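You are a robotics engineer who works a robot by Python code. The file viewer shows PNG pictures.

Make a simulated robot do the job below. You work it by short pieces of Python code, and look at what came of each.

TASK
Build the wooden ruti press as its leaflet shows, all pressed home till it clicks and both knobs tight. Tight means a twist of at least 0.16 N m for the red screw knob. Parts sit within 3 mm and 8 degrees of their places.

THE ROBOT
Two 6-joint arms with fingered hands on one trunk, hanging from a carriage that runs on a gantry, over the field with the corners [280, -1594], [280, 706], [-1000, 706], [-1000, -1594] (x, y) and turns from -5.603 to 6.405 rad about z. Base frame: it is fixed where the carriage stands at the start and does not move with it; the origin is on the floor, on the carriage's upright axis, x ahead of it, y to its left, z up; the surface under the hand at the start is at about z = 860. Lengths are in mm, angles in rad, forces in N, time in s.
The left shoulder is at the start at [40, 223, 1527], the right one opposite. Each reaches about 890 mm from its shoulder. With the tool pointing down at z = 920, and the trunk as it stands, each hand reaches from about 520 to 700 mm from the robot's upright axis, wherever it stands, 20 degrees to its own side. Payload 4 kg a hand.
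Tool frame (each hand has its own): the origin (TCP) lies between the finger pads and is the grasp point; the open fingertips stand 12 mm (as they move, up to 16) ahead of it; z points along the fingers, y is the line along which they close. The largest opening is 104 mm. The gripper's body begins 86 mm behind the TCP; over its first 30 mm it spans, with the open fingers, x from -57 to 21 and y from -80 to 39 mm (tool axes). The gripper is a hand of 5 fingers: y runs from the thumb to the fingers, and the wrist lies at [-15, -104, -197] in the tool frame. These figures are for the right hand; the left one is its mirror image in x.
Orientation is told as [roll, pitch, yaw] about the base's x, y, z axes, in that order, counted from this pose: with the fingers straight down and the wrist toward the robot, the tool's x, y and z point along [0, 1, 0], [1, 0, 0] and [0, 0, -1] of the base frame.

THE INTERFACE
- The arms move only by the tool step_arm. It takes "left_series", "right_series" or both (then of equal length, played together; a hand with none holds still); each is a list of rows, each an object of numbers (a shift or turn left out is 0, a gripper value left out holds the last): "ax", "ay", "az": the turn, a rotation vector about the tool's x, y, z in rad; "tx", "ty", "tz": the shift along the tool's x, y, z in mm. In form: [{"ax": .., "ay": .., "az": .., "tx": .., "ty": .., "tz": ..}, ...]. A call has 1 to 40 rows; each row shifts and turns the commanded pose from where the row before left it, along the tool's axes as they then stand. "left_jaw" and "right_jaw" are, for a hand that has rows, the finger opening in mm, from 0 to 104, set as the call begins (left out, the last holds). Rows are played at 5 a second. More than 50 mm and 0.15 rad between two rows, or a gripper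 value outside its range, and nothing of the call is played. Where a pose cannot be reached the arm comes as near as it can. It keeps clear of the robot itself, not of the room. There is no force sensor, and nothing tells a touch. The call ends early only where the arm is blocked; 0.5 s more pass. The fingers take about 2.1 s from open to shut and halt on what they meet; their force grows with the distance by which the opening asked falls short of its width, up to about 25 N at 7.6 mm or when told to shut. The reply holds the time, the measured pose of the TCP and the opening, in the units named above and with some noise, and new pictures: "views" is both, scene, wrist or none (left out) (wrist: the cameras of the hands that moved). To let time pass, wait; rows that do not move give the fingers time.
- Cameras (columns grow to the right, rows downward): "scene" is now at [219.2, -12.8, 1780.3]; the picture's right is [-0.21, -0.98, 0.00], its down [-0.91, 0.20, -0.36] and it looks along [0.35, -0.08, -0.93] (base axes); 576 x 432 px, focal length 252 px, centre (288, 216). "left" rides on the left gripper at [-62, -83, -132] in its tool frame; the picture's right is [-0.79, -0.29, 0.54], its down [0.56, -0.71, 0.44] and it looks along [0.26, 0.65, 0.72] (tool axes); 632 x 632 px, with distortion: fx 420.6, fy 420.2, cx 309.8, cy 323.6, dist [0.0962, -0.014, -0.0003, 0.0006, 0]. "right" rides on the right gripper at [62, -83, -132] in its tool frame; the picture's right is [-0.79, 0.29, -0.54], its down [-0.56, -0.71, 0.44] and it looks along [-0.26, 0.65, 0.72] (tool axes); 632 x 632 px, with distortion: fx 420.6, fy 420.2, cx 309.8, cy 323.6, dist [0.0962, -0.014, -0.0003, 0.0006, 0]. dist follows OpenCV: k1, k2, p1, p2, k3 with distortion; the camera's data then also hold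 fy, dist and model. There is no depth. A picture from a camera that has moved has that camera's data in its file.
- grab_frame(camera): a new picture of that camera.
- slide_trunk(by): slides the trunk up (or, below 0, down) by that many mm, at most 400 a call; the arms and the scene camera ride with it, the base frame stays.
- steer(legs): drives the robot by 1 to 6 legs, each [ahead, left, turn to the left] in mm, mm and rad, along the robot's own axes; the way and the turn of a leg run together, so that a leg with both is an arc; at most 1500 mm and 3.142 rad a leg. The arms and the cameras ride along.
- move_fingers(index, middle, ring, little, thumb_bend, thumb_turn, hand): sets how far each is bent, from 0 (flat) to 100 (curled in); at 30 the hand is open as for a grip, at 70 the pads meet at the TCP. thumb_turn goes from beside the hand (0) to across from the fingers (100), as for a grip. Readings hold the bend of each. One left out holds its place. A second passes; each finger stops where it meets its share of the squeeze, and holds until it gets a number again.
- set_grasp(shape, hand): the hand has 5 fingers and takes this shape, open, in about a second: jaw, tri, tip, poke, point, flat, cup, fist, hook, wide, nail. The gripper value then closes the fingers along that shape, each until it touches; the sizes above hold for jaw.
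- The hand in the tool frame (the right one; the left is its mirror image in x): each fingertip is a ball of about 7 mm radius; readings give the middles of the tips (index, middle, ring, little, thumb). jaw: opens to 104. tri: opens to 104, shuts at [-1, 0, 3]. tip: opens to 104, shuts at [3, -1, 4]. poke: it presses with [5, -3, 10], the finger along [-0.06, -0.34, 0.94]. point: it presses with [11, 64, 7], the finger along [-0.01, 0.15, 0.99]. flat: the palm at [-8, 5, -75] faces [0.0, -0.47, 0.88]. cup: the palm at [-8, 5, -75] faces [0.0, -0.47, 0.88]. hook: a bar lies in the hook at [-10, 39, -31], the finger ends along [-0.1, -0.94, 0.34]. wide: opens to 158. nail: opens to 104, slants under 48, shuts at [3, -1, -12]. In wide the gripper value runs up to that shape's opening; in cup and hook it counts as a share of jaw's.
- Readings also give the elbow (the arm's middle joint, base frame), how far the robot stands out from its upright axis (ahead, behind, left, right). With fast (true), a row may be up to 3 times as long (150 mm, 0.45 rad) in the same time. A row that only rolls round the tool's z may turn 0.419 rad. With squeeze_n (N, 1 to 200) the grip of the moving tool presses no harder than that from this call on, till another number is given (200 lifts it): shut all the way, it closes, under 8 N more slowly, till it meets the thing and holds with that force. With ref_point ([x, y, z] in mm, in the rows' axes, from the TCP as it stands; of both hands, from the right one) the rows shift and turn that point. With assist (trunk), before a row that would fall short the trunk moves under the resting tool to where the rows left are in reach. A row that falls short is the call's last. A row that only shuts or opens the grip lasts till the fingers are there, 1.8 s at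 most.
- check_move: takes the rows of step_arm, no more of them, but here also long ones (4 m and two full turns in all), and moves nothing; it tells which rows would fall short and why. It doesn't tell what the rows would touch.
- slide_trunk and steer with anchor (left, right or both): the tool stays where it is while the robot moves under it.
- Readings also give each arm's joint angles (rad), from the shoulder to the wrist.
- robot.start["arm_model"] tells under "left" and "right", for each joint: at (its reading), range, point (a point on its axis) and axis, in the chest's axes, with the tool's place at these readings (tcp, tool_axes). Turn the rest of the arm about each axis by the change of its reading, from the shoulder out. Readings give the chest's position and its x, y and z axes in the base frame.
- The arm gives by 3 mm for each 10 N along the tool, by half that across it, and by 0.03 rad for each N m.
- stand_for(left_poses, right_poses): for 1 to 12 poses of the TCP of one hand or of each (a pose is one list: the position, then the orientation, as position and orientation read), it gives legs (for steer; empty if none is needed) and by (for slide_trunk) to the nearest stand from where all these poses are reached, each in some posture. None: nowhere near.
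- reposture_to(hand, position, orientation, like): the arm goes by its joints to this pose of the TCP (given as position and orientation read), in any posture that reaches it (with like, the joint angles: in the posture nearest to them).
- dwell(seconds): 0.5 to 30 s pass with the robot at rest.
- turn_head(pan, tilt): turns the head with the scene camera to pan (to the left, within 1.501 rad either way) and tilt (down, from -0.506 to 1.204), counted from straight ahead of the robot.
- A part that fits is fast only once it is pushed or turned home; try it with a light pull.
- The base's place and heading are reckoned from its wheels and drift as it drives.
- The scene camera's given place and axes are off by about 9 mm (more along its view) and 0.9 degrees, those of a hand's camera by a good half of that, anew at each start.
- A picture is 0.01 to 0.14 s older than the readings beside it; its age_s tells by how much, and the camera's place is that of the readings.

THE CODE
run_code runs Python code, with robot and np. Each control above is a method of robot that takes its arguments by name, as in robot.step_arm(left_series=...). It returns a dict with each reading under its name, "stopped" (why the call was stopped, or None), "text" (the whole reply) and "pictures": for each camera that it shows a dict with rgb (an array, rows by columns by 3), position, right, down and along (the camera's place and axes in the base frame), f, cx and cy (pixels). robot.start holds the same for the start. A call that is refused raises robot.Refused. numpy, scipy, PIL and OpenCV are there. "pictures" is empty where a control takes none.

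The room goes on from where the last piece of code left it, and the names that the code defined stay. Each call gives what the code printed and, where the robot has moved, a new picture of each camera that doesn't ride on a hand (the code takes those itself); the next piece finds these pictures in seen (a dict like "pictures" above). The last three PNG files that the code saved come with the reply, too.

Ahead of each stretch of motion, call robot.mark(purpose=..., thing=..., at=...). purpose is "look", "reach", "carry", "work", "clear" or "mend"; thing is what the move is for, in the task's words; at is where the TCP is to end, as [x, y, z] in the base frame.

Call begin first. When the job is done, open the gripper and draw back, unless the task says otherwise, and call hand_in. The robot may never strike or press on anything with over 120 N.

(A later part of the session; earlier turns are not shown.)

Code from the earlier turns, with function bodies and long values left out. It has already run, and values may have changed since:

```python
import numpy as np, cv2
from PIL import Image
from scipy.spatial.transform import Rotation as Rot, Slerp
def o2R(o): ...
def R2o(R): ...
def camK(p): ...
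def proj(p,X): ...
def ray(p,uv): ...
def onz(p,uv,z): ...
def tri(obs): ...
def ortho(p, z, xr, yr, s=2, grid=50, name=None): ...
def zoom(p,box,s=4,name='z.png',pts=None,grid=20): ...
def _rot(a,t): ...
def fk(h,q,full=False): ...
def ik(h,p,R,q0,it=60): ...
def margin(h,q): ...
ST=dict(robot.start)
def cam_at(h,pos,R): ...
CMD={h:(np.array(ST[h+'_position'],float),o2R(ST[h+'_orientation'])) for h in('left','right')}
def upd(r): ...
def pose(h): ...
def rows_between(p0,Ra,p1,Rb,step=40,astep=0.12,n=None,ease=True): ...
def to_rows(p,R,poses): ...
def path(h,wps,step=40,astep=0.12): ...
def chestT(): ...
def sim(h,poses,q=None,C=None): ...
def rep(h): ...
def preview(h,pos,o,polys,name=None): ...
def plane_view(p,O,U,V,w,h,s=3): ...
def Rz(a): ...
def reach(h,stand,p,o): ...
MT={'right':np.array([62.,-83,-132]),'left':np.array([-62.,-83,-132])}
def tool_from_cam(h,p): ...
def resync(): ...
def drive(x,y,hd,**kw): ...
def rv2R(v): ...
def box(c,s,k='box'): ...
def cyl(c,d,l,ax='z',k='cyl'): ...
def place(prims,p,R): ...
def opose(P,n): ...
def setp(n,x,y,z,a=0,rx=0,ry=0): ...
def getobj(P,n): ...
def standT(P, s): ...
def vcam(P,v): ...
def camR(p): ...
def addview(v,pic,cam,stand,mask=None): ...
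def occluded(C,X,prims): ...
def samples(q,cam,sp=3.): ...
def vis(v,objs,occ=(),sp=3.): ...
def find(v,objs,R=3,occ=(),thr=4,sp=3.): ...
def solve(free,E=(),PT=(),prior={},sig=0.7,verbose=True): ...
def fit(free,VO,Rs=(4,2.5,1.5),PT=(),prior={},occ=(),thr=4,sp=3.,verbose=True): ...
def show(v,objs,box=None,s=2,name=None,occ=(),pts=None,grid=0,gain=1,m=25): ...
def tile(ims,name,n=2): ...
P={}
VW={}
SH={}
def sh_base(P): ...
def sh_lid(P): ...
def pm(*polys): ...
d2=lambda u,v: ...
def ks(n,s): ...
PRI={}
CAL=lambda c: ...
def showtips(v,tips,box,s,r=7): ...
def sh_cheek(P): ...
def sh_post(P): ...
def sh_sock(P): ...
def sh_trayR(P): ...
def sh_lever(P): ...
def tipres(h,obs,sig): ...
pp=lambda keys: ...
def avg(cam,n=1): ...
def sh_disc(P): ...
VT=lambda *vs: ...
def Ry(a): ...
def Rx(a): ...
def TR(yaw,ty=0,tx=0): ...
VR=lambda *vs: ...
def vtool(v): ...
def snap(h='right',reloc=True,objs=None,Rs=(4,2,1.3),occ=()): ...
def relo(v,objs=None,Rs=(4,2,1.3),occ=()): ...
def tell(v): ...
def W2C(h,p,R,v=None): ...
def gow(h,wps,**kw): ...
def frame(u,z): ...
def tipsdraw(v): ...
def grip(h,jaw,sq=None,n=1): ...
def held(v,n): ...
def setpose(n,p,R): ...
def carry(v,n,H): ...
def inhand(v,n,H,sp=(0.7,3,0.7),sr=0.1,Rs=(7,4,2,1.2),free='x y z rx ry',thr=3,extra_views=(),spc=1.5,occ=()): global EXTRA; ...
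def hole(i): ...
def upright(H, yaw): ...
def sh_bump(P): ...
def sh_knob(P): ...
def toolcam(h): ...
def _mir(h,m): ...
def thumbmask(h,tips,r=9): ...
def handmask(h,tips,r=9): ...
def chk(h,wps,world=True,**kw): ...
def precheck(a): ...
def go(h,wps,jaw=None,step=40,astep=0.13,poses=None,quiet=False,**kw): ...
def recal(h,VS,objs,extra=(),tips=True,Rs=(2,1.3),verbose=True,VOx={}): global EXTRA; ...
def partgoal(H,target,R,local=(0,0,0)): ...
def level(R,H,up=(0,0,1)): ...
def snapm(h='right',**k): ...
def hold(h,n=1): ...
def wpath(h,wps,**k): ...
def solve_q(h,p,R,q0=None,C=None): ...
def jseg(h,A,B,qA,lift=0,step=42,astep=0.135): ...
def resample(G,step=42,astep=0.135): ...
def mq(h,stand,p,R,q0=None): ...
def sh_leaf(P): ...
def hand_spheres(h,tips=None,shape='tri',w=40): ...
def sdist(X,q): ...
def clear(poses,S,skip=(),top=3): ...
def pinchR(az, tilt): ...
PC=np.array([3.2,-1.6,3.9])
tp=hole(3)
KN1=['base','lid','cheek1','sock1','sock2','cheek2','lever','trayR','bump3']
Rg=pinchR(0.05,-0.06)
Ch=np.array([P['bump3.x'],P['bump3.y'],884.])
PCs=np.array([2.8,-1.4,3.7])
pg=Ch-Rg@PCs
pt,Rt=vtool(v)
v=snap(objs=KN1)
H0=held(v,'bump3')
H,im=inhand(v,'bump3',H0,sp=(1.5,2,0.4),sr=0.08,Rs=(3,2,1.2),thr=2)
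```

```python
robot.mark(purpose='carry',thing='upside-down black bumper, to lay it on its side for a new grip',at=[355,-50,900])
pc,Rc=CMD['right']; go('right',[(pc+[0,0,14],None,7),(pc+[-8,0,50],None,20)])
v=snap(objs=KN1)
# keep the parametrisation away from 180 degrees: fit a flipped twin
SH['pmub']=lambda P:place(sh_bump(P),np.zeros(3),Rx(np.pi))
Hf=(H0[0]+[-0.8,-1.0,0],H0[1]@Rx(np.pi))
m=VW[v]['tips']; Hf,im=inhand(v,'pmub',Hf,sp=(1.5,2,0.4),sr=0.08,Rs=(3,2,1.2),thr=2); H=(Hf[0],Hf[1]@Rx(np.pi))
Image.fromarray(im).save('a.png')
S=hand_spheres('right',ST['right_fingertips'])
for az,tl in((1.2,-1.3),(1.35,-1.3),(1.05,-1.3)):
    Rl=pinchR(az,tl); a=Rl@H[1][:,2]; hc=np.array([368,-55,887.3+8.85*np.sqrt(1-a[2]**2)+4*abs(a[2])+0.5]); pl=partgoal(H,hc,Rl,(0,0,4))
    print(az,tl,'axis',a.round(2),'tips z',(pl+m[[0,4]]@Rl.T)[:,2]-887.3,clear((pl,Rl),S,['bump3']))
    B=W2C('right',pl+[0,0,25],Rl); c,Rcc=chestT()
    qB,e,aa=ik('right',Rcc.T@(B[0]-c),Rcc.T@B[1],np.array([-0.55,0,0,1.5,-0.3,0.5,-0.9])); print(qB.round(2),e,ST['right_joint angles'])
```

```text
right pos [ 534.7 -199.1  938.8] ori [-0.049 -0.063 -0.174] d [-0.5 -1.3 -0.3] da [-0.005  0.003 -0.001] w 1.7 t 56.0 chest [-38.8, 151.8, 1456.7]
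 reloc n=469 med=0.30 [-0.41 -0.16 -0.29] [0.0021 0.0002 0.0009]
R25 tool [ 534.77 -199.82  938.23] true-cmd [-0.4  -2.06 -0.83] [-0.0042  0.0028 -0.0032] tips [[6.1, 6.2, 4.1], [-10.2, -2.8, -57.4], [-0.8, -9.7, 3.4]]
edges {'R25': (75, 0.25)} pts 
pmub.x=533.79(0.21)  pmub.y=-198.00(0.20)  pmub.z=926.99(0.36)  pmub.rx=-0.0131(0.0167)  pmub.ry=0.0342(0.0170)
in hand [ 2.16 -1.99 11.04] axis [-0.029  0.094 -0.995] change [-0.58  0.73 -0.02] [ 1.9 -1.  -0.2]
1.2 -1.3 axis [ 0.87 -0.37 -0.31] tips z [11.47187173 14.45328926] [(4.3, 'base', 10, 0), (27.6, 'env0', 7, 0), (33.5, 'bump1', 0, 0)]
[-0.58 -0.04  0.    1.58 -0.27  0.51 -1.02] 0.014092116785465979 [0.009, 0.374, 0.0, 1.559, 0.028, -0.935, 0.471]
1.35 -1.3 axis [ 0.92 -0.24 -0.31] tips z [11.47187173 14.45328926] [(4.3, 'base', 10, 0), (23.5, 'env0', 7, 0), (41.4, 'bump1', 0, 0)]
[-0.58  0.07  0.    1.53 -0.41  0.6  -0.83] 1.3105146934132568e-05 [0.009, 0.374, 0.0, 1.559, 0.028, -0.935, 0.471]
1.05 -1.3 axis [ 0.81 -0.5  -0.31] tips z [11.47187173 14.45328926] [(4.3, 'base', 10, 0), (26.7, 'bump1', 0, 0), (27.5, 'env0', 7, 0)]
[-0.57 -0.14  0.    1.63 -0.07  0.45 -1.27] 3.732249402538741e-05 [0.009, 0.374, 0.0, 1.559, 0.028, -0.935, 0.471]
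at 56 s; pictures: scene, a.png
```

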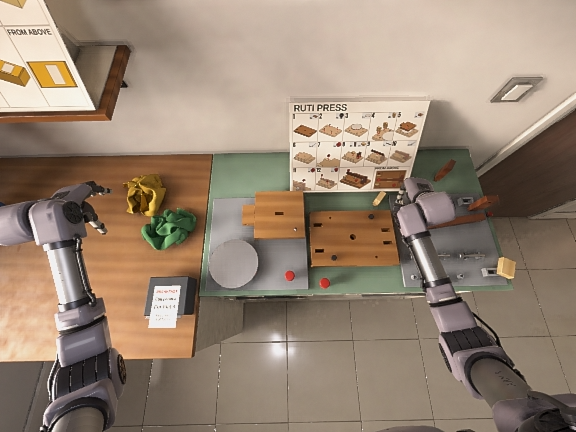

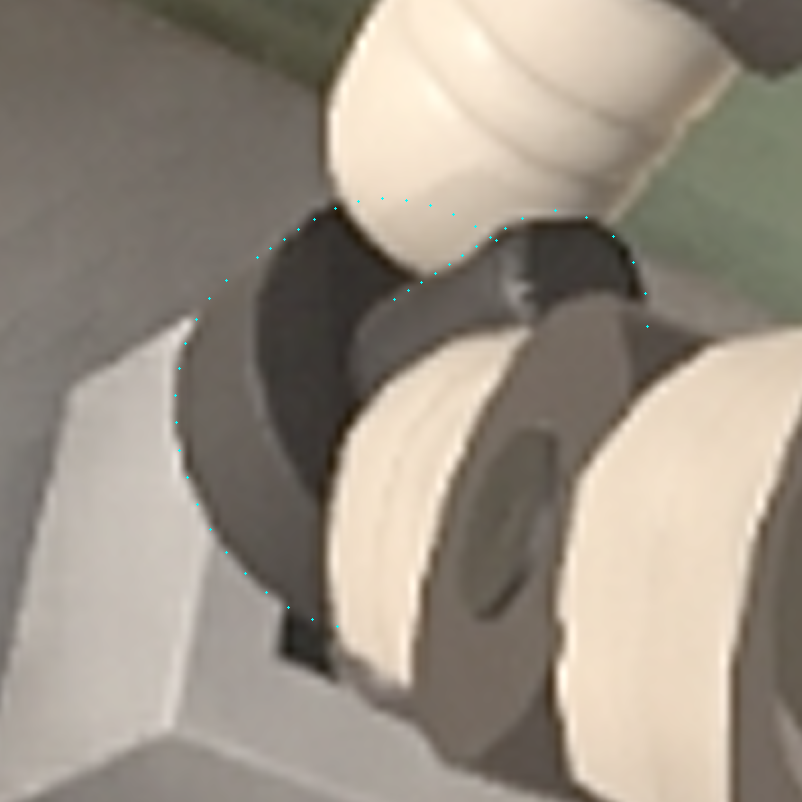

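```python
def jseg(h,A,B,qA,lift=0,step=42,astep=0.14,qB=None):
    c,Rc=chestT()
    qB=solve_q(h,B[0],B[1],qA) if qB is None else ik(h,Rc.T@(B[0]-c),Rc.T@B[1],qB)[0]
    if qB is None: raise Exception('no IK')
    ss=np.linspace(0,1,121); F=[fk(h,qA+(qB-qA)*s) for s in ss]; F=[(c+Rc@p,Rc@R) for p,R in F]
    dA=A[0]-F[0][0]; dB=B[0]-F[-1][0]; rA=Rot.from_matrix(A[1]@F[0][1].T).as_rotvec(); rB=Rot.from_matrix(B[1]@F[-1][1].T).as_rotvec()
    G=[]
    for s,(p,R) in zip(ss,F):
        p=p+dA*(1-s)+dB*s
        if lift is not None: p[2]=A[0][2]*(1-s)+B[0][2]*s+lift*np.sin(np.pi*s)
        G.append((p,rv2R(rA*(1-s)+rB*s)@R))
    return resample(G,step,astep),qB
Q=lambda h:np.array(ST[h+'_joint angles'])
Rl=pinchR(1.25,-1.35); a=Rl@H[1][:,2]; hc=np.array([366,-55,887.3+8.85*np.sqrt(1-a[2]**2)+4*abs(a[2])+0.6]); pl=partgoal(H,hc,Rl,(0,0,4)); print(a,clear((pl,Rl),S,['bump3']))
ps,qB=jseg('right',CMD['right'],W2C('right',pl+[0,0,18],Rl),Q('right'),lift=None,qB=np.array([-0.55,0,0,1.5,-0.3,0.5,-0.9]))
print(np.array([p for p,R in ps]).round().T,clear(ps,S,['bump3']))
print(robot.check_move(right_series=to_rows(*CMD['right'],ps))['text'][:400]); print(sim('right',ps))
```

```text
[ 0.90358764 -0.33511336 -0.26688653] [(3.7, 'base', 10, 0), (26.7, 'env0', 7, 0), (36.1, 'bump1', 0, 0)]
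[[ 529.  522.  514.  505.  494.  482.  469.  454.  437.  419.  399.  377.
   353.]
 [-188. -177. -167. -156. -144. -133. -121. -108.  -96.  -84.  -71.  -59.
   -48.]
 [ 926.  914.  904.  896.  890.  885.  883.  884.  886.  891.  899.  910.
   922.]] [(-17.3, 'base', 14, 6), (-7.3, 'bump4', 0, 5), (0.0, 'env0', 7, 10)]
every row is in reach
right fingertips at the last pose, as now bent (base frame): [[357.0, -41.0, 917.0], [299.0, -40.0, 943.0], [294.0, -45.0, 960.0], [291.0, -50.0, 975.0], [352.0, -59.0, 920.0]]
{'margin': np.float64(0.39), 'err': np.float64(0.0), 'jump': np.float64(0.14), 'q': array([-0.56, -0.01,  0.  ,  1.49, -0.28,  0.62, -1.03])}
at 56 s; pictures: scene
```

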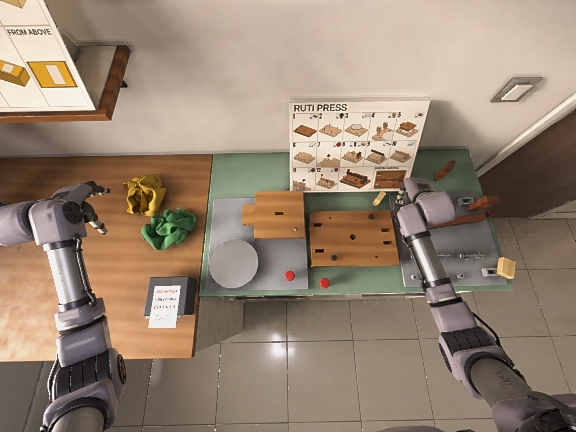

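```python
def jseg2(h,A,B,qA,qB,dq,step=42,astep=0.14):
    c,Rc=chestT(); qB=ik(h,Rc.T@(B[0]-c),Rc.T@B[1],qB)[0]
    ss=np.linspace(0,1,121); F=[fk(h,qA+(qB-qA)*s+np.array(dq)*np.sin(np.pi*s)) for s in ss]; F=[(c+Rc@p,Rc@R) for p,R in F]
    dA=A[0]-F[0][0]; dB=B[0]-F[-1][0]; rA=Rot.from_matrix(A[1]@F[0][1].T).as_rotvec(); rB=Rot.from_matrix(B[1]@F[-1][1].T).as_rotvec()
    return resample([(p+dA*(1-s)+dB*s,rv2R(rA*(1-s)+rB*s)@R) for s,(p,R) in zip(ss,F)],step,astep),qB
ps,qB=jseg2('right',CMD['right'],W2C('right',pl+[0,0,18],Rl),Q('right'),qB,[0,0,0,0.16,0,0,0])
print(np.array([p for p,R in ps]).round().T); c=clear(ps,S,['bump3']); print(c)
assert c[0][0]>15
go('right',None,poses=ps); print(ST['right_joint angles'])
v=snap(objs=['base','lid','knob1','knob2','bump1','leaf'][:5])
Hf,im=inhand(v,'pmub',Hf,sp=(1,1,0.4),sr=0.08,Rs=(3,2,1.2),thr=2); H=(Hf[0],Hf[1]@Rx(np.pi))
tile([show(v,['base','bump1'],s=1.4),im],'a.png')
```

```text
[[ 536.  536.  534.  531.  525.  518.  507.  493.  475.  452.  424.  391.
   353.]
 [-183. -169. -155. -141. -128. -116. -105.  -96.  -86.  -77.  -68.  -58.
   -48.]
 [ 940.  943.  947.  951.  955.  958.  960.  959.  955.  948.  940.  930.
   922.]]
[(9.1, 'env0', 7, 11), (21.6, 'cheek1', 10, 2), (22.5, 'base', 4, 12)]
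Traceback (most recent call last):
  File "code63", line 9, in <module>
    assert c[0][0]>15
           ^^^^^^^^^^
AssertionError
at 56 s; pictures: none, as the robot has not moved
```

```python
ps,qB=jseg2('right',CMD['right'],W2C('right',pl+[0,0,24],Rl),Q('right'),qB,[0,0,0,0.2,0,0,0])
c=clear(ps,S,['bump3']); print(c)
assert c[0][0]>15
go('right',None,poses=ps); print(ST['right_joint angles'])
v=snap(objs=['base','lid','knob1','knob2','bump1'])
Hf,im=inhand(v,'pmub',Hf,sp=(1,1,0.4),sr=0.08,Rs=(3,2,1.2),thr=2); H=(Hf[0],Hf[1]@Rx(np.pi))
tile([show(v,['base','bump1'],s=1.4),im],'a.png')
```

```text
[(16.0, 'env0', 7, 11), (26.8, 'cheek1', 10, 1), (28.5, 'base', 4, 12)]
right pos [352.6 -47.5 929.3] ori [-1.348 -0.232  1.248] d [-0.7  0.   1. ] da [-0.006 -0.001 -0.007] w 1.2 t 59.1 chest [-38.7, 151.9, 1456.8]
[-0.574, -0.012, 0.0, 1.525, -0.284, 0.604, -1.03]
 reloc n=200 med=0.30 [-0.37  0.46  0.03] [-0.0003  0.001   0.0007]
R26 tool [351.94 -47.09 928.92] true-cmd [-1.37  0.45  0.61] [-0.0037 -0.0006 -0.0062] tips [[6.1, 6.2, 4.1], [-10.2, -2.8, -57.4], [0.2, -10.4, 3.2]]
edges {'R26': (74, 0.16)} pts 
pmub.x=361.33(0.43)  pmub.y=-51.21(0.08)  pmub.z=923.24(0.11)  pmub.rx=-0.3914(0.0177)  pmub.ry=-1.2347(0.0205)
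in hand [ 2.92 -2.22 11.13] axis [-0.048  0.049 -0.998] change [ 0.76 -0.24  0.08] [-2.5  0.9  2.3]
at 59 s; pictures: scene, a.png
```

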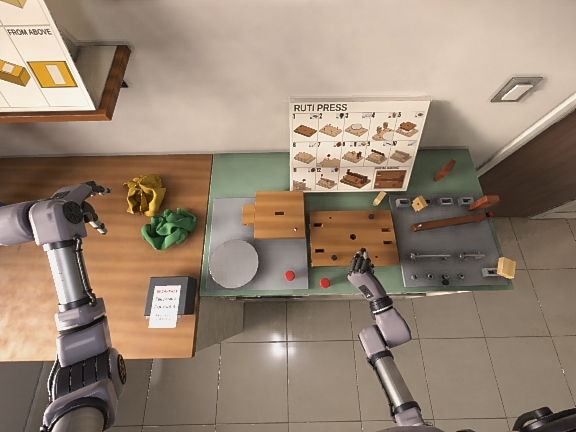

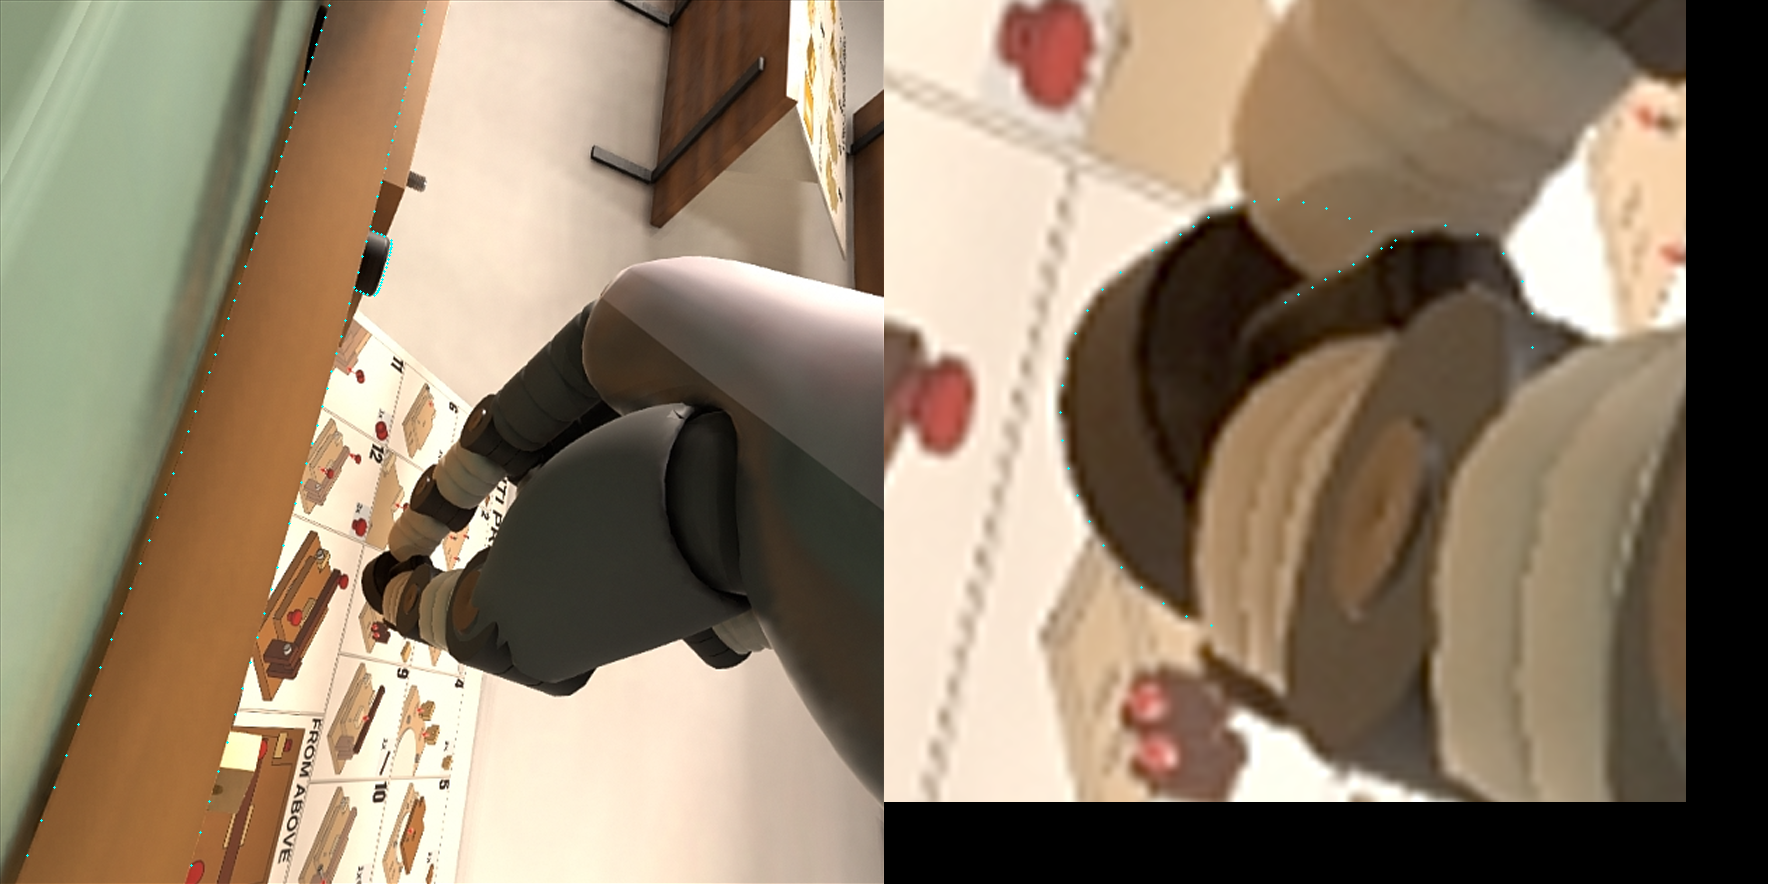

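```python
Rl=vtool(v)[1]; a=Rl@H[1][:,2]; hc=np.array([366,-55,887.3+8.7*np.sqrt(1-a[2]**2)+3.5*abs(a[2])+0.5]); pl=partgoal(H,hc,Rl,(0,0,4))
print(a,'camera',(pl+Rl@MT['right']).round(),clear((pl,Rl),S,['bump3']))
gow('right',[(pl+[0,0,7],Rl,18),(pl,Rl,3.5)])
v=snap(objs=['base','bump1']); pt,Rt=vtool(v); print('head centre height',(pt+Rt@(H[0]+H[1][:,2]*4))[2]-887.3)
robot.mark(purpose='clear',thing='black bumper, now on its side',at=(pl+[-10,0,30]).round().tolist())
grip('right',30,5)
pc,Rc=CMD['right']; go('right',[(pc+[-6,2,26],None,13)])
v2=snap(objs=['base','bump1'])
tile([show(v,['base'],s=1.4),show(v2,['base'],s=1.4)],'a.png')
zoom(VW['R26']['pic'],(230,150,310,230),8,'b.png',grid=0);
```

```text
[ 0.91727153 -0.29081487 -0.27210227] camera [195. -74. 854.] [(4.1, 'base', 4, 0), (26.6, 'env0', 7, 0), (36.2, 'bump1', 0, 0)]
right pos [354.  -51.4 902.7] ori [-1.346 -0.236  1.249] d [-0.3 -1.2 -0.6] da [-0.002 -0.    -0.005] w 1.2 t 60.2 chest [-38.8, 151.8, 1456.8]
 reloc n=122 med=0.32 [0.13 0.53 0.22] [-0.0018 -0.0004  0.0018]
R27 tool [354.51 -49.48 903.38] true-cmd [0.2  0.69 0.09] [-0.001  -0.0018 -0.0032] tips [[6.1, 6.2, 4.1], [-10.2, -2.8, -57.4], [0.2, -10.4, 3.2]]
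head centre height 9.308975552043307
grip None 27.1 [[7.2, 21.7, 5.3], [-9.7, -3.3, -47.1], [-0.7, -21.7, 3.2]] t 61.9
right pos [348.4 -49.2 927.8] ori [-1.344 -0.236  1.248] d [ 0.1 -1.  -1.5] da [-0.001  0.002 -0.006] w 27.7 t 63.0 chest [-38.8, 151.8, 1456.7]
 reloc n=117 med=0.29 [ 0.17 -0.31 -0.65] [ 0.0006 -0.0001  0.0001]
R28 tool [347.79 -49.25 928.39] true-cmd [-0.52 -1.09 -0.89] [-0.0014  0.002  -0.0055] tips [[7.2, 21.7, 5.3], [-9.7, -3.3, -47.1], [-0.7, -21.7, 3.2]]
at 63 s; pictures: scene, a.png, b.png
```

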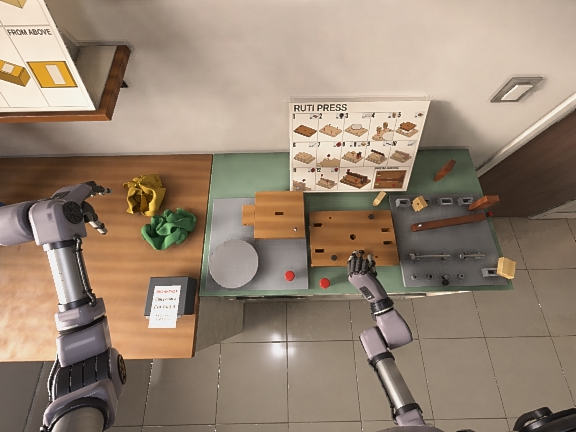

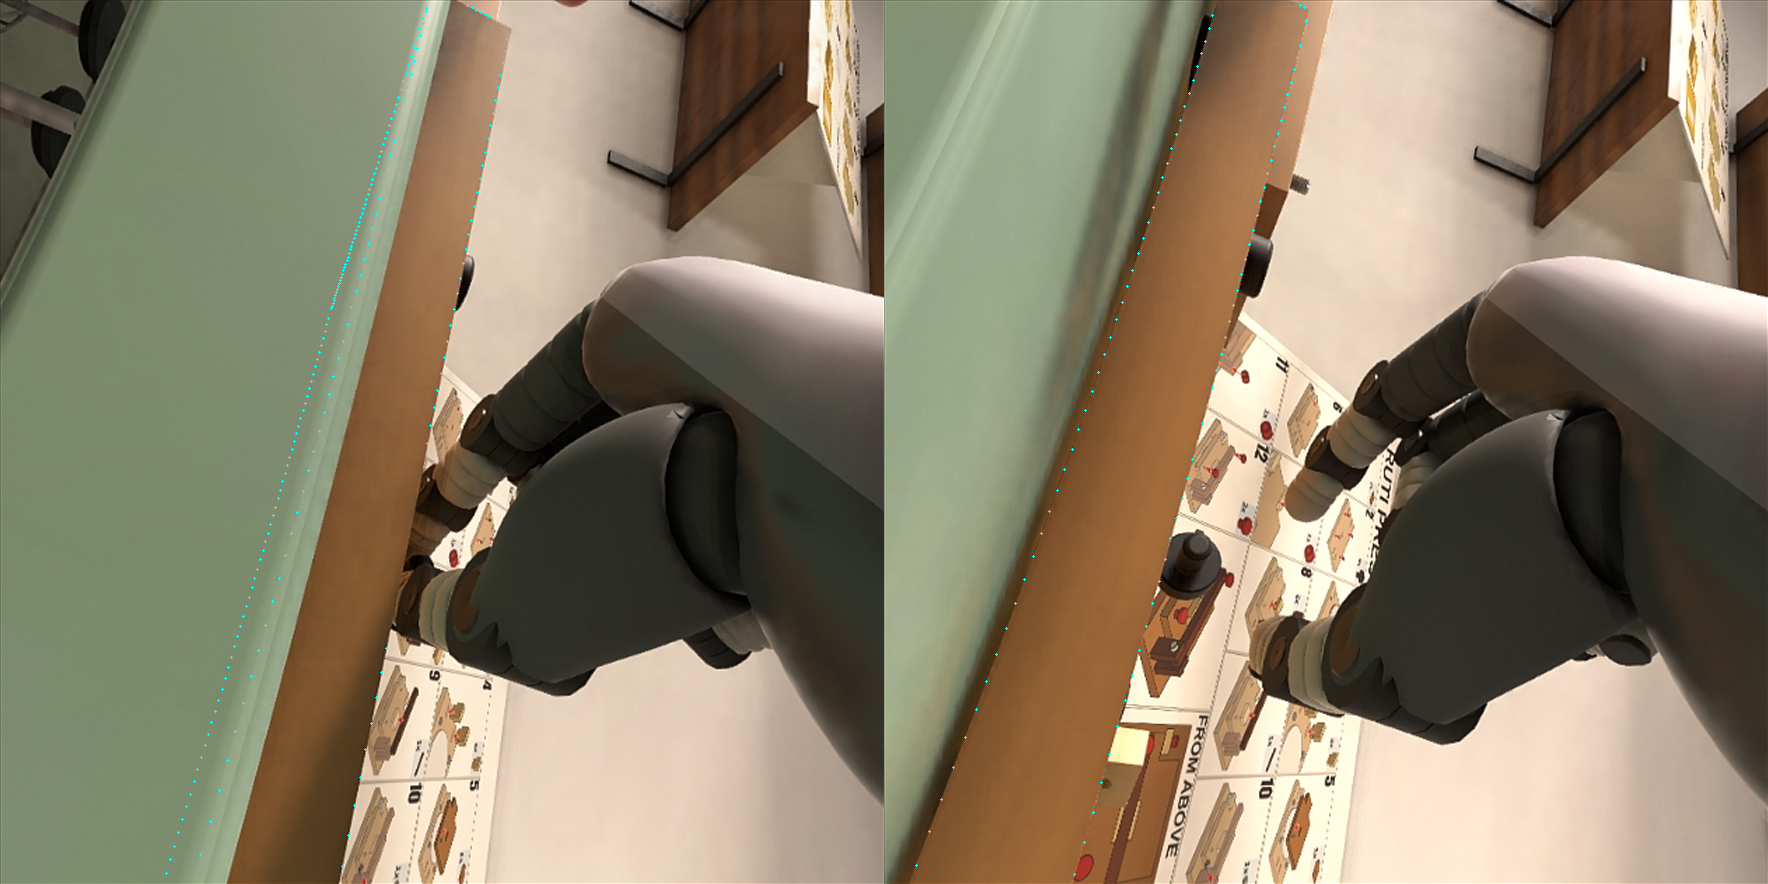

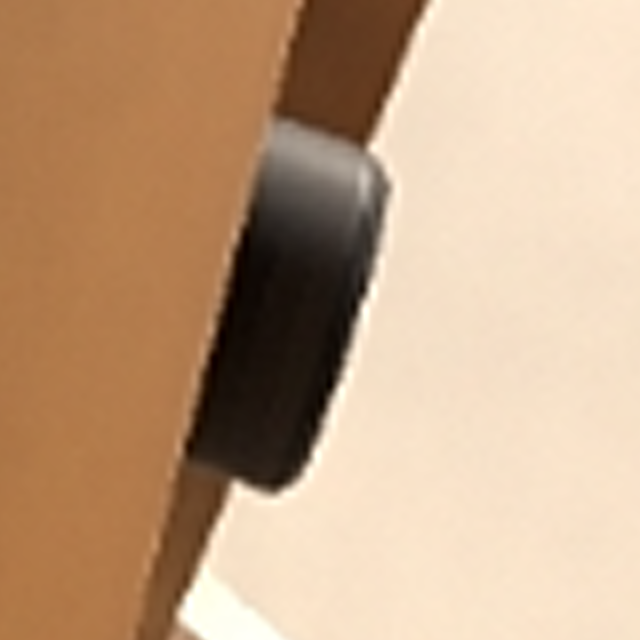

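```python
ax=np.array([0.953,-0.302,0.]); setpose('bump3',np.array([366,-55,896.15])-4*ax,frame(np.cross(ax,[0,0,1]),ax))
VW[v2]['mask']=None
fit(ks('bump3','x y rx ry'),{v2:['bump3']},Rs=(8,5,3,1.5),sp=1.5,thr=3,prior={'bump3.x':(P['bump3.x'],3)})
im=show(v2,['bump3'],'auto',700,gain=1.6,m=15)
p,R=opose(P,'bump3'); Hc=p+R[:,2]*4; az=np.arctan2(-R[1,2],-R[0,2])-np.pi/2; az=(az+np.pi)%(2*np.pi)-np.pi; print(Hc,R[:,2],az)
az=1.26; Rg=pinchR(az,0.5); pg=Hc+[0,0,1.6]-Rg@PC; S=hand_spheres('right',shape='tip',w=30)
print(clear((pg,Rg),S,['bump3']))
B=W2C('right',pg+[0,0,32],Rg); qB=solve_q('right',*B,np.array([-0.3,0.2,0,2,0.5,-1.3,-0.9])); print(qB.round(2))
ps,qB=jseg2('right',CMD['right'],B,Q('right'),qB,[0,0,0,0.25,0,0,0])
print(np.array([p for p,R in ps]).round().T); c=clear(ps,S); print(c)
Image.fromarray(im).save('a.png')
```

```text
edges {'R28': (111, 0.35)} pts 
bump3.x=362.73(0.45)  bump3.y=-53.43(0.09)  bump3.rx=0.4784(0.0256)  bump3.ry=1.4904(0.0097)
[366.5336206  -54.65461768 896.17193223] [ 0.95213416 -0.30563128  0.00548306] 1.2601901368811976
[(3.5, 'base', 14, 0), (30.8, 'env0', 14, 0), (44.4, 'bump4', 3, 0)]
[-0.03  0.48  0.    1.68  1.21 -1.5  -0.6 ]
[[382. 414. 440. 458. 469. 474. 474. 470. 461. 450. 437. 422. 405. 389.
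  372.]
 [-70. -86. -93. -92. -86. -78. -68. -59. -52. -47. -44. -43. -44. -48.
  -54.]
 [937. 945. 950. 952. 951. 947. 941. 935. 928. 922. 918. 917. 918. 923.
  932.]]
[(11.5, 'bump3', 14, 13), (17.2, 'base', 14, 11), (18.2, 'env0', 7, 0)]
at 63 s; pictures: a.png
```

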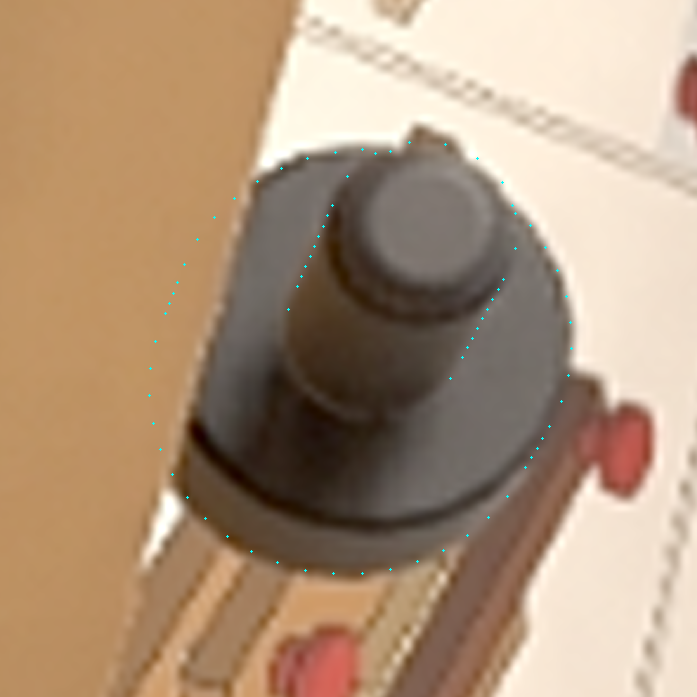

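```python
def jarc(h,A,B,qA,qB=None,lift=20,step=42,astep=0.14):
    # wrist joints run linearly; shoulder and elbow keep the TCP on a lifted straight line
    c,Rc=chestT(); qB=solve_q(h,B[0],B[1],qA) if qB is None else ik(h,Rc.T@(B[0]-c),Rc.T@B[1],qB)[0]
    ss=np.linspace(0,1,81); pa,Ra=fk(h,qA); pb,Rb=fk(h,qB); dq=np.zeros(3); G=[]
    rA=Rot.from_matrix(A[1]@(Rc@Ra).T).as_rotvec(); rB=Rot.from_matrix(B[1]@(Rc@Rb).T).as_rotvec()
    for s in ss:
        up=np.array([0,0,lift*np.sin(np.pi*s)]); tg=pa*(1-s)+pb*s+up; q=qA+(qB-qA)*s
        for k in range(6):
            qq=q.copy(); qq[[0,1,3]]+=dq; p,R,Pj,Aj=fk(h,qq,True); J=np.cross(Aj[:3],p-Pj[:3]).T
            dq+=J.T@np.linalg.solve(J@J.T+50*np.eye(3),tg-p)
        G.append((A[0]*(1-s)+B[0]*s+up,rv2R(rA*(1-s)+rB*s)@Rc@R))
    return resample(G,step,astep),qB
ps,qB=jarc('right',CMD['right'],B,Q('right'),qB,lift=18); c=clear(ps,S); print(len(ps),c,sim('right',ps))
assert c[0][0]>12
robot.mark(purpose='reach',thing='black bumper lying on the board',at=pg.round().tolist())
go('right',None,poses=ps); print(ST['right_joint angles'])
v=snap(objs=['base','lid','knob1','knob2','bump1']); VW[v]['mask']=thumbmask('right',VW[v]['tips'])
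fit(ks('bump3','x y z rx ry'),{v:['bump3'],v2:['bump3']},Rs=(6,3,1.5),sp=1.5,thr=3,prior={'bump3.z':(896.1,0.2)},occ=['base'])
tile([show(v,['base','bump1'],s=1.4),show(v,['bump3'],'auto',884,gain=1.5,m=25)],'a.png')
```

```text
16 [(22.0, 'bump3', 14, 0), (29.3, 'base', 14, 0), (40.8, 'env0', 7, 0)] {'margin': np.float64(0.28), 'err': np.float64(0.1), 'jump': np.float64(0.98), 'q': array([ 0.01,  0.55,  0.  ,  1.26, -1.81,  1.41,  2.16])}
right pos [371.5 -56.1 930.6] ori [0.505 0.067 1.042] d [-0.5 -1.6 -1.9] da [-0.002  0.009  0.   ] w 27.8 t 66.6 chest [-38.9, 151.7, 1456.8]
[-0.019, 0.475, 0.0, 1.669, 1.206, -1.51, -0.607]
 reloc n=746 med=0.20 [0.91 0.55 0.2 ] [ 0.0027  0.0002 -0.0018]
R29 tool [372.82 -55.75 930.78] true-cmd [ 0.87 -1.27 -1.68] [ 0.0002  0.0094 -0.0007] tips [[7.2, 21.7, 5.3], [-9.7, -3.3, -47.1], [-0.7, -21.7, 3.2]]
edges {'R29': (70, 0.21), 'R28': (108, 0.36)} pts 
bump3.x=362.88(0.09)  bump3.y=-53.37(0.06)  bump3.z=896.09(0.05)  bump3.rx=0.4725(0.0158)  bump3.ry=1.5008(0.0094)
at 67 s; pictures: scene, a.png
```

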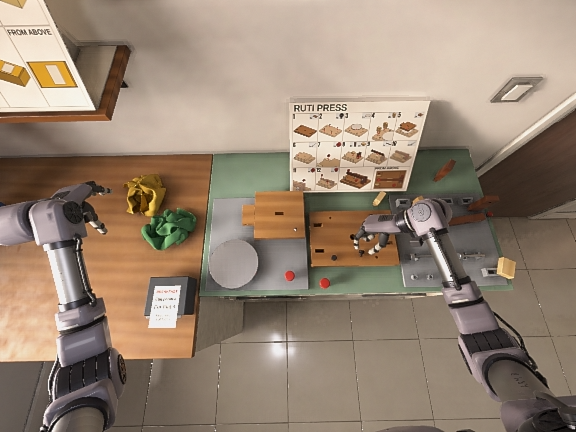

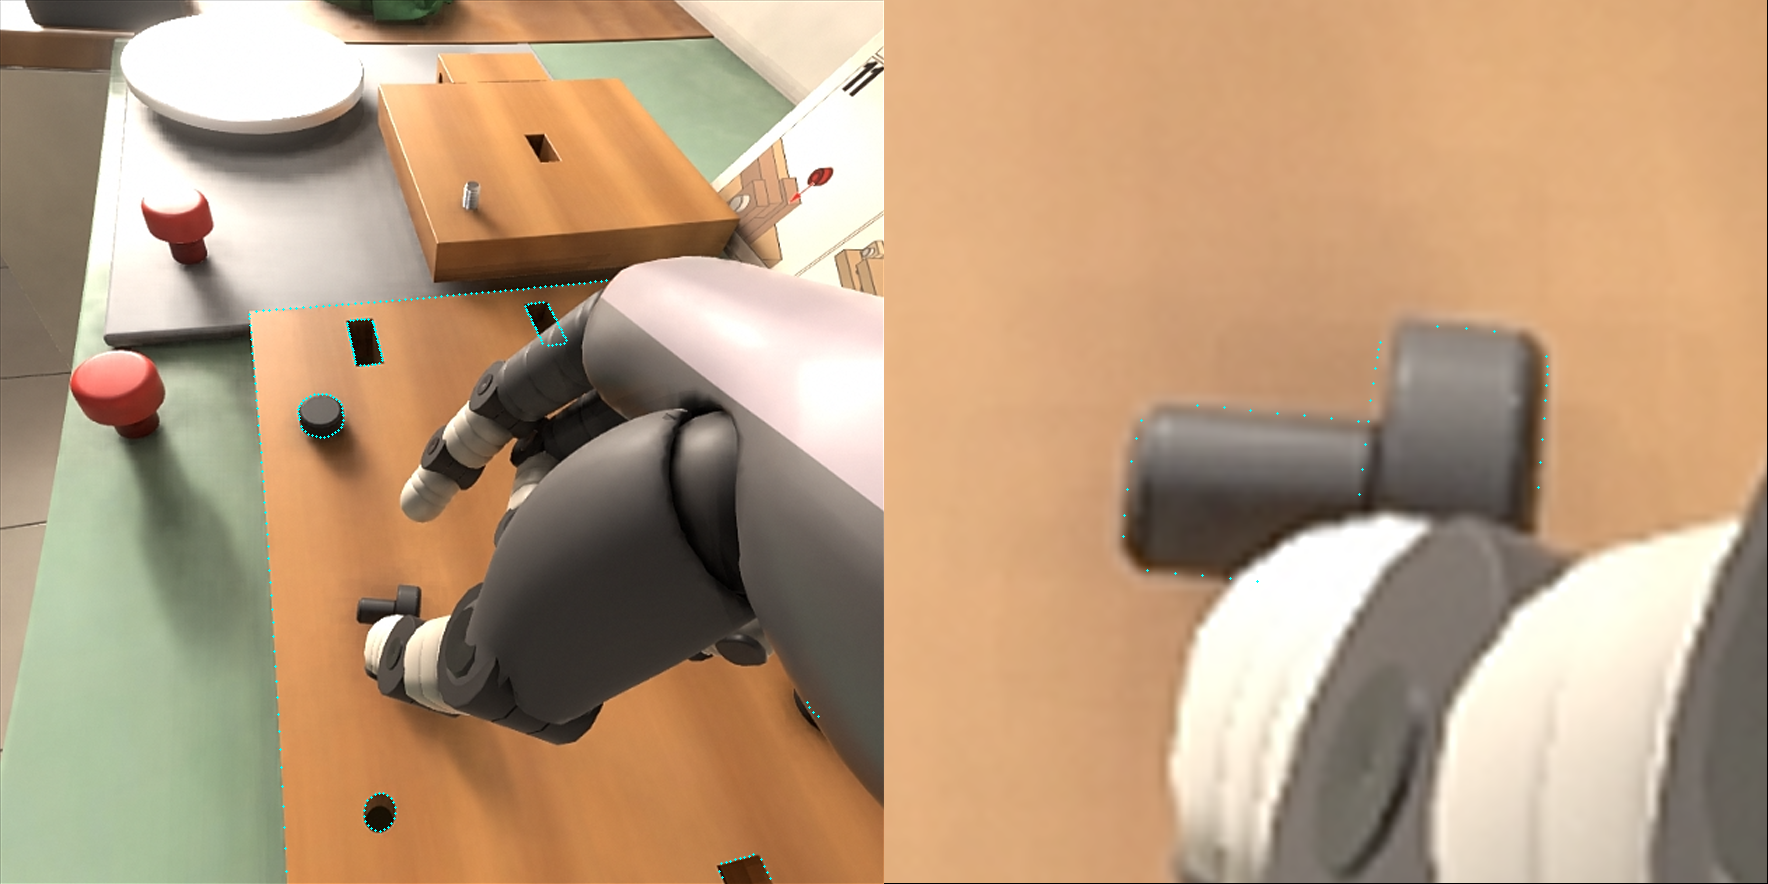

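```python
fit(ks('bump3','x y z rx ry')+['mh','ml'],{v:['bump3'],v2:['bump3']},Rs=(2.5,1.5),sp=1.5,thr=3,prior={'bump3.z':(896.1,0.2),'mh':(8,0.3),'ml':(12,0.4)},occ=['base'])
p,R=opose(P,'bump3'); Hc=p+R[:,2]*4.2; az=np.arctan2(R[1,2],R[0,2])+np.pi/2; print(az)
Rg=pinchR(az,0.5); pg=Hc+[0,0,1.9]-Rg@PC
gow('right',[(pg+[0,0,9],Rg,22),(pg,Rg,5)])
v=snap(objs=['base','lid','knob1','knob2','bump1']); VW[v]['mask']=thumbmask('right',VW[v]['tips'])
fit(ks('bump3','x y rx ry')+['mh','ml'],{v:['bump3'],'R29':['bump3']},Rs=(2.5,1.5),sp=1.5,thr=3,prior={'mh':(8,0.3),'ml':(12,0.4)})
H0=held(v,'bump3'); hc=H0[0]+H0[1][:,2]*4; print('head',hc,'along axis off',(hc-PC)@H0[1][:,2])
assert abs((hc-PC)@H0[1][:,2])<1.3
grip('right',0,8)
robot.mark(purpose='carry',thing='third black bumper',at=hole(4).round().tolist())
pc,Rc=CMD['right']; go('right',[(pc+[0,0,10],None,6),(pc+[0,-5,32],None,22)])
v=snap(objs=['base','lid','knob1','knob2','bump1'])
H,im=inhand(v,'bump3',(H0[0]+[0,-0.7,0],H0[1]),sp=(1,2,0.6),sr=0.08,Rs=(4,2,1.2)); print('head',H[0]+H[1][:,2]*4)
Image.fromarray(im).save('a.png')
tp=hole(4); S=hand_spheres('right',ST['right_fingertips'])
for yaw in(0.9,1.2,1.5):
    Ri=upright(H,yaw); p=partgoal(H,tp+[0,0,4],Ri); q=solve_q('right',p,Ri); print(yaw,clear((p,Ri),S,['bump3']),None if q is None else q.round(2))
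```

```text
edges {'R29': (69, 0.15), 'R28': (110, 0.41)} pts 
bump3.x=363.35(0.14)  bump3.y=-53.41(0.06)  bump3.z=896.14(0.06)  bump3.rx=0.4508(0.0167)  bump3.ry=1.4974(0.0095)  mh=7.89(0.15)  ml=11.72(0.18)
1.2783711370076292
right pos [372.2 -56.5 900.1] ori [0.492 0.061 1.056] d [ 0.8 -2.3 -1.4] da [-0.001  0.002  0.001] w 27.8 t 67.5 chest [-38.8, 151.7, 1456.8]
 reloc n=808 med=0.22 [ 0.7  -0.89  0.04] [ 0.002  -0.0002 -0.0006]
R30 tool [372.4  -55.5  899.83] true-cmd [ 0.99 -1.33 -1.7 ] [ 0.0006  0.003  -0.0012] tips [[7.2, 21.7, 5.3], [-9.7, -3.3, -47.1], [-0.7, -21.7, 3.2]]
edges {'R29': (71, 0.17), 'R30': (139, 0.22)} pts 
bump3.x=363.67(0.09)  bump3.y=-53.47(0.05)  bump3.rx=0.4561(0.0098)  bump3.ry=1.4461(0.0179)  mh=7.66(0.16)  ml=12.00(0.11)
head [ 2.43535789 -1.5015959   5.3682518 ] along axis off -0.11196750497027379
grip None 11.9 [[6.2, 10.7, 3.8], [-9.1, -2.9, -53.8], [-1.2, -15.1, 2.9]] t 69.0
right pos [371.6 -59.2 932.8] ori [0.49  0.061 1.056] d [ 0.2 -0.  -0.7] da [-0.002  0.001  0.002] w 10.9 t 70.2 chest [-38.8, 151.7, 1456.8]
 reloc n=754 med=0.20 [-0.12  0.36  0.68] [ 0.0028  0.0003 -0.0018]
R31 tool [372.53 -59.7  933.01] true-cmd [ 1.12 -0.53 -0.52] [-0.0011  0.0014 -0.0013] tips [[6.2, 10.7, 3.8], [-10.4, -1.9, -59.1], [-1.2, -15.1, 2.9]]
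edges {'R31': (110, 0.18)} pts 
bump3.x=364.40(0.09)  bump3.y=-58.08(0.25)  bump3.z=929.32(0.53)  bump3.rx=0.3853(0.0133)  bump3.ry=1.4396(0.0099)
in hand [ 5.13 -2.39  7.09] axis [-0.805  0.247 -0.539] change [-0.62  0.64 -0.36] [ 2.9 -2.1 -1. ]
head [ 1.90529658 -1.39957394  4.9377082 ]
0.9 [(0.2, 'base', 14, 0), (27.5, 'env0', 14, 0), (81.4, 'bump1', 0, 0)] [-0.62  0.46  0.    1.63 -2.83 -0.28  2.26]
1.2 [(0.2, 'base', 14, 0), (27.5, 'env0', 14, 0), (91.6, 'bump1', 0, 0)] [-0.6   0.29  0.    1.51 -0.54  0.51 -0.33]
1.5 [(0.2, 'base', 14, 0), (27.5, 'env0', 14, 0), (87.2, 'bump2', 6, 0)] [-0.53  0.44  0.    1.35 -0.72  0.81 -0.17]
at 70 s; pictures: scene, a.png
```

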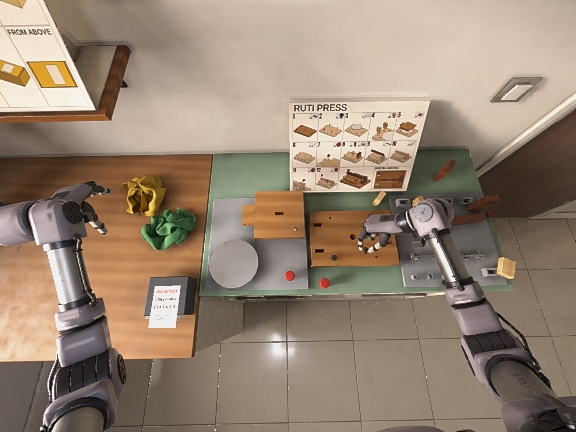

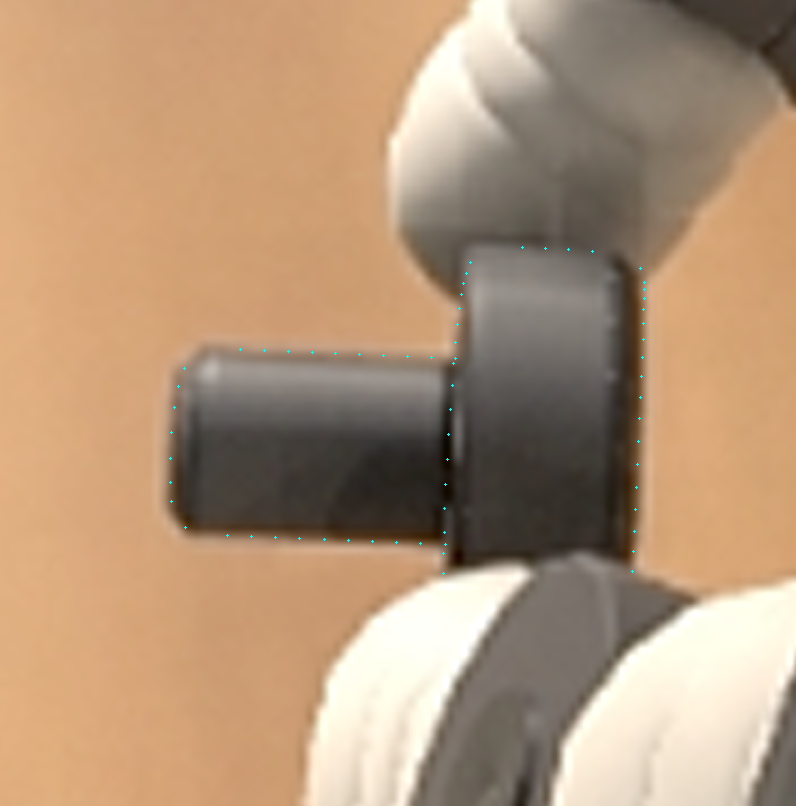

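```python
TIP=(0,0,-P['ml']); Ri=upright(H,1.25); p1=partgoal(H,tp+[0,0,5],Ri,TIP)
robot.mark(purpose='carry',thing='third black bumper',at=partgoal(H,tp,Ri).round().tolist())
ps,qB=jarc('right',CMD['right'],W2C('right',p1+[0,0,10],Ri),Q('right'),np.array([-0.6,0.29,0,1.51,-0.54,0.51,-0.33]),lift=15)
ps+=rows_between(*ps[-1],*W2C('right',p1,Ri),10); c=clear(ps,S,['bump3']); print(len(ps),c); assert c[0][0]>10
go('right',None,poses=ps); print(ST['right_joint angles'])
KB=['base','lid','knob1','knob2','bump1']
v=snap(objs=KB,occ=['bump3'] and ()); vfree=v
H,im=inhand(v,'bump3',H,sp=(0.5,0.4,0.4),sr=0.05,Rs=(2.5,1.2))
p,R=opose(P,'bump3'); print('tip vs hole',p-R[:,2]*P['ml']-tp,'axis',R[:,2])
tile([show(v,KB+['bump4'],s=1.4),show(v,['bump3','base'],(210,350,330,470),7.3,gain=1.5)],'a.png')
```

```text
16 [(13.7, 'base', 14, 15), (41.0, 'env0', 14, 15), (73.8, 'bump4', 3, 0)]
right pos [ 345.4 -103.4  911.8] ori [-0.979 -0.245  1.385] d [-0.6 -1.3 -1.6] da [-0.005  0.004  0.   ] w 10.1 t 73.9 chest [-38.8, 151.7, 1456.8]
[-0.625, 0.339, 0.0, 1.541, -0.579, 0.527, -0.274]
 reloc n=801 med=0.23 [-0.6  -0.18  0.16] [-0.0017  0.0002 -0.0009]
R32 tool [ 345.25 -102.25  912.72] true-cmd [-0.75 -0.11 -0.66] [-0.0049  0.0026 -0.0001] tips [[6.2, 10.7, 3.8], [-10.4, -1.9, -59.1], [-0.5, -15.2, 2.3]]
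edges {'R32': (108, 0.19)} pts 
bump3.x=348.17(0.36)  bump3.y=-103.07(0.14)  bump3.z=903.55(0.10)  bump3.rx=0.0332(0.0102)  bump3.ry=0.0482(0.0171)
in hand [ 5.65 -2.49  7.42] axis [-0.839  0.22  -0.498] change [ 0.52 -0.1   0.33] [-0.3  2.9  1.7]
tip vs hole [-2.46060902  0.84834355  4.26446569] axis [ 0.04815711 -0.03316473  0.99828903]
at 74 s; pictures: scene, a.png
```

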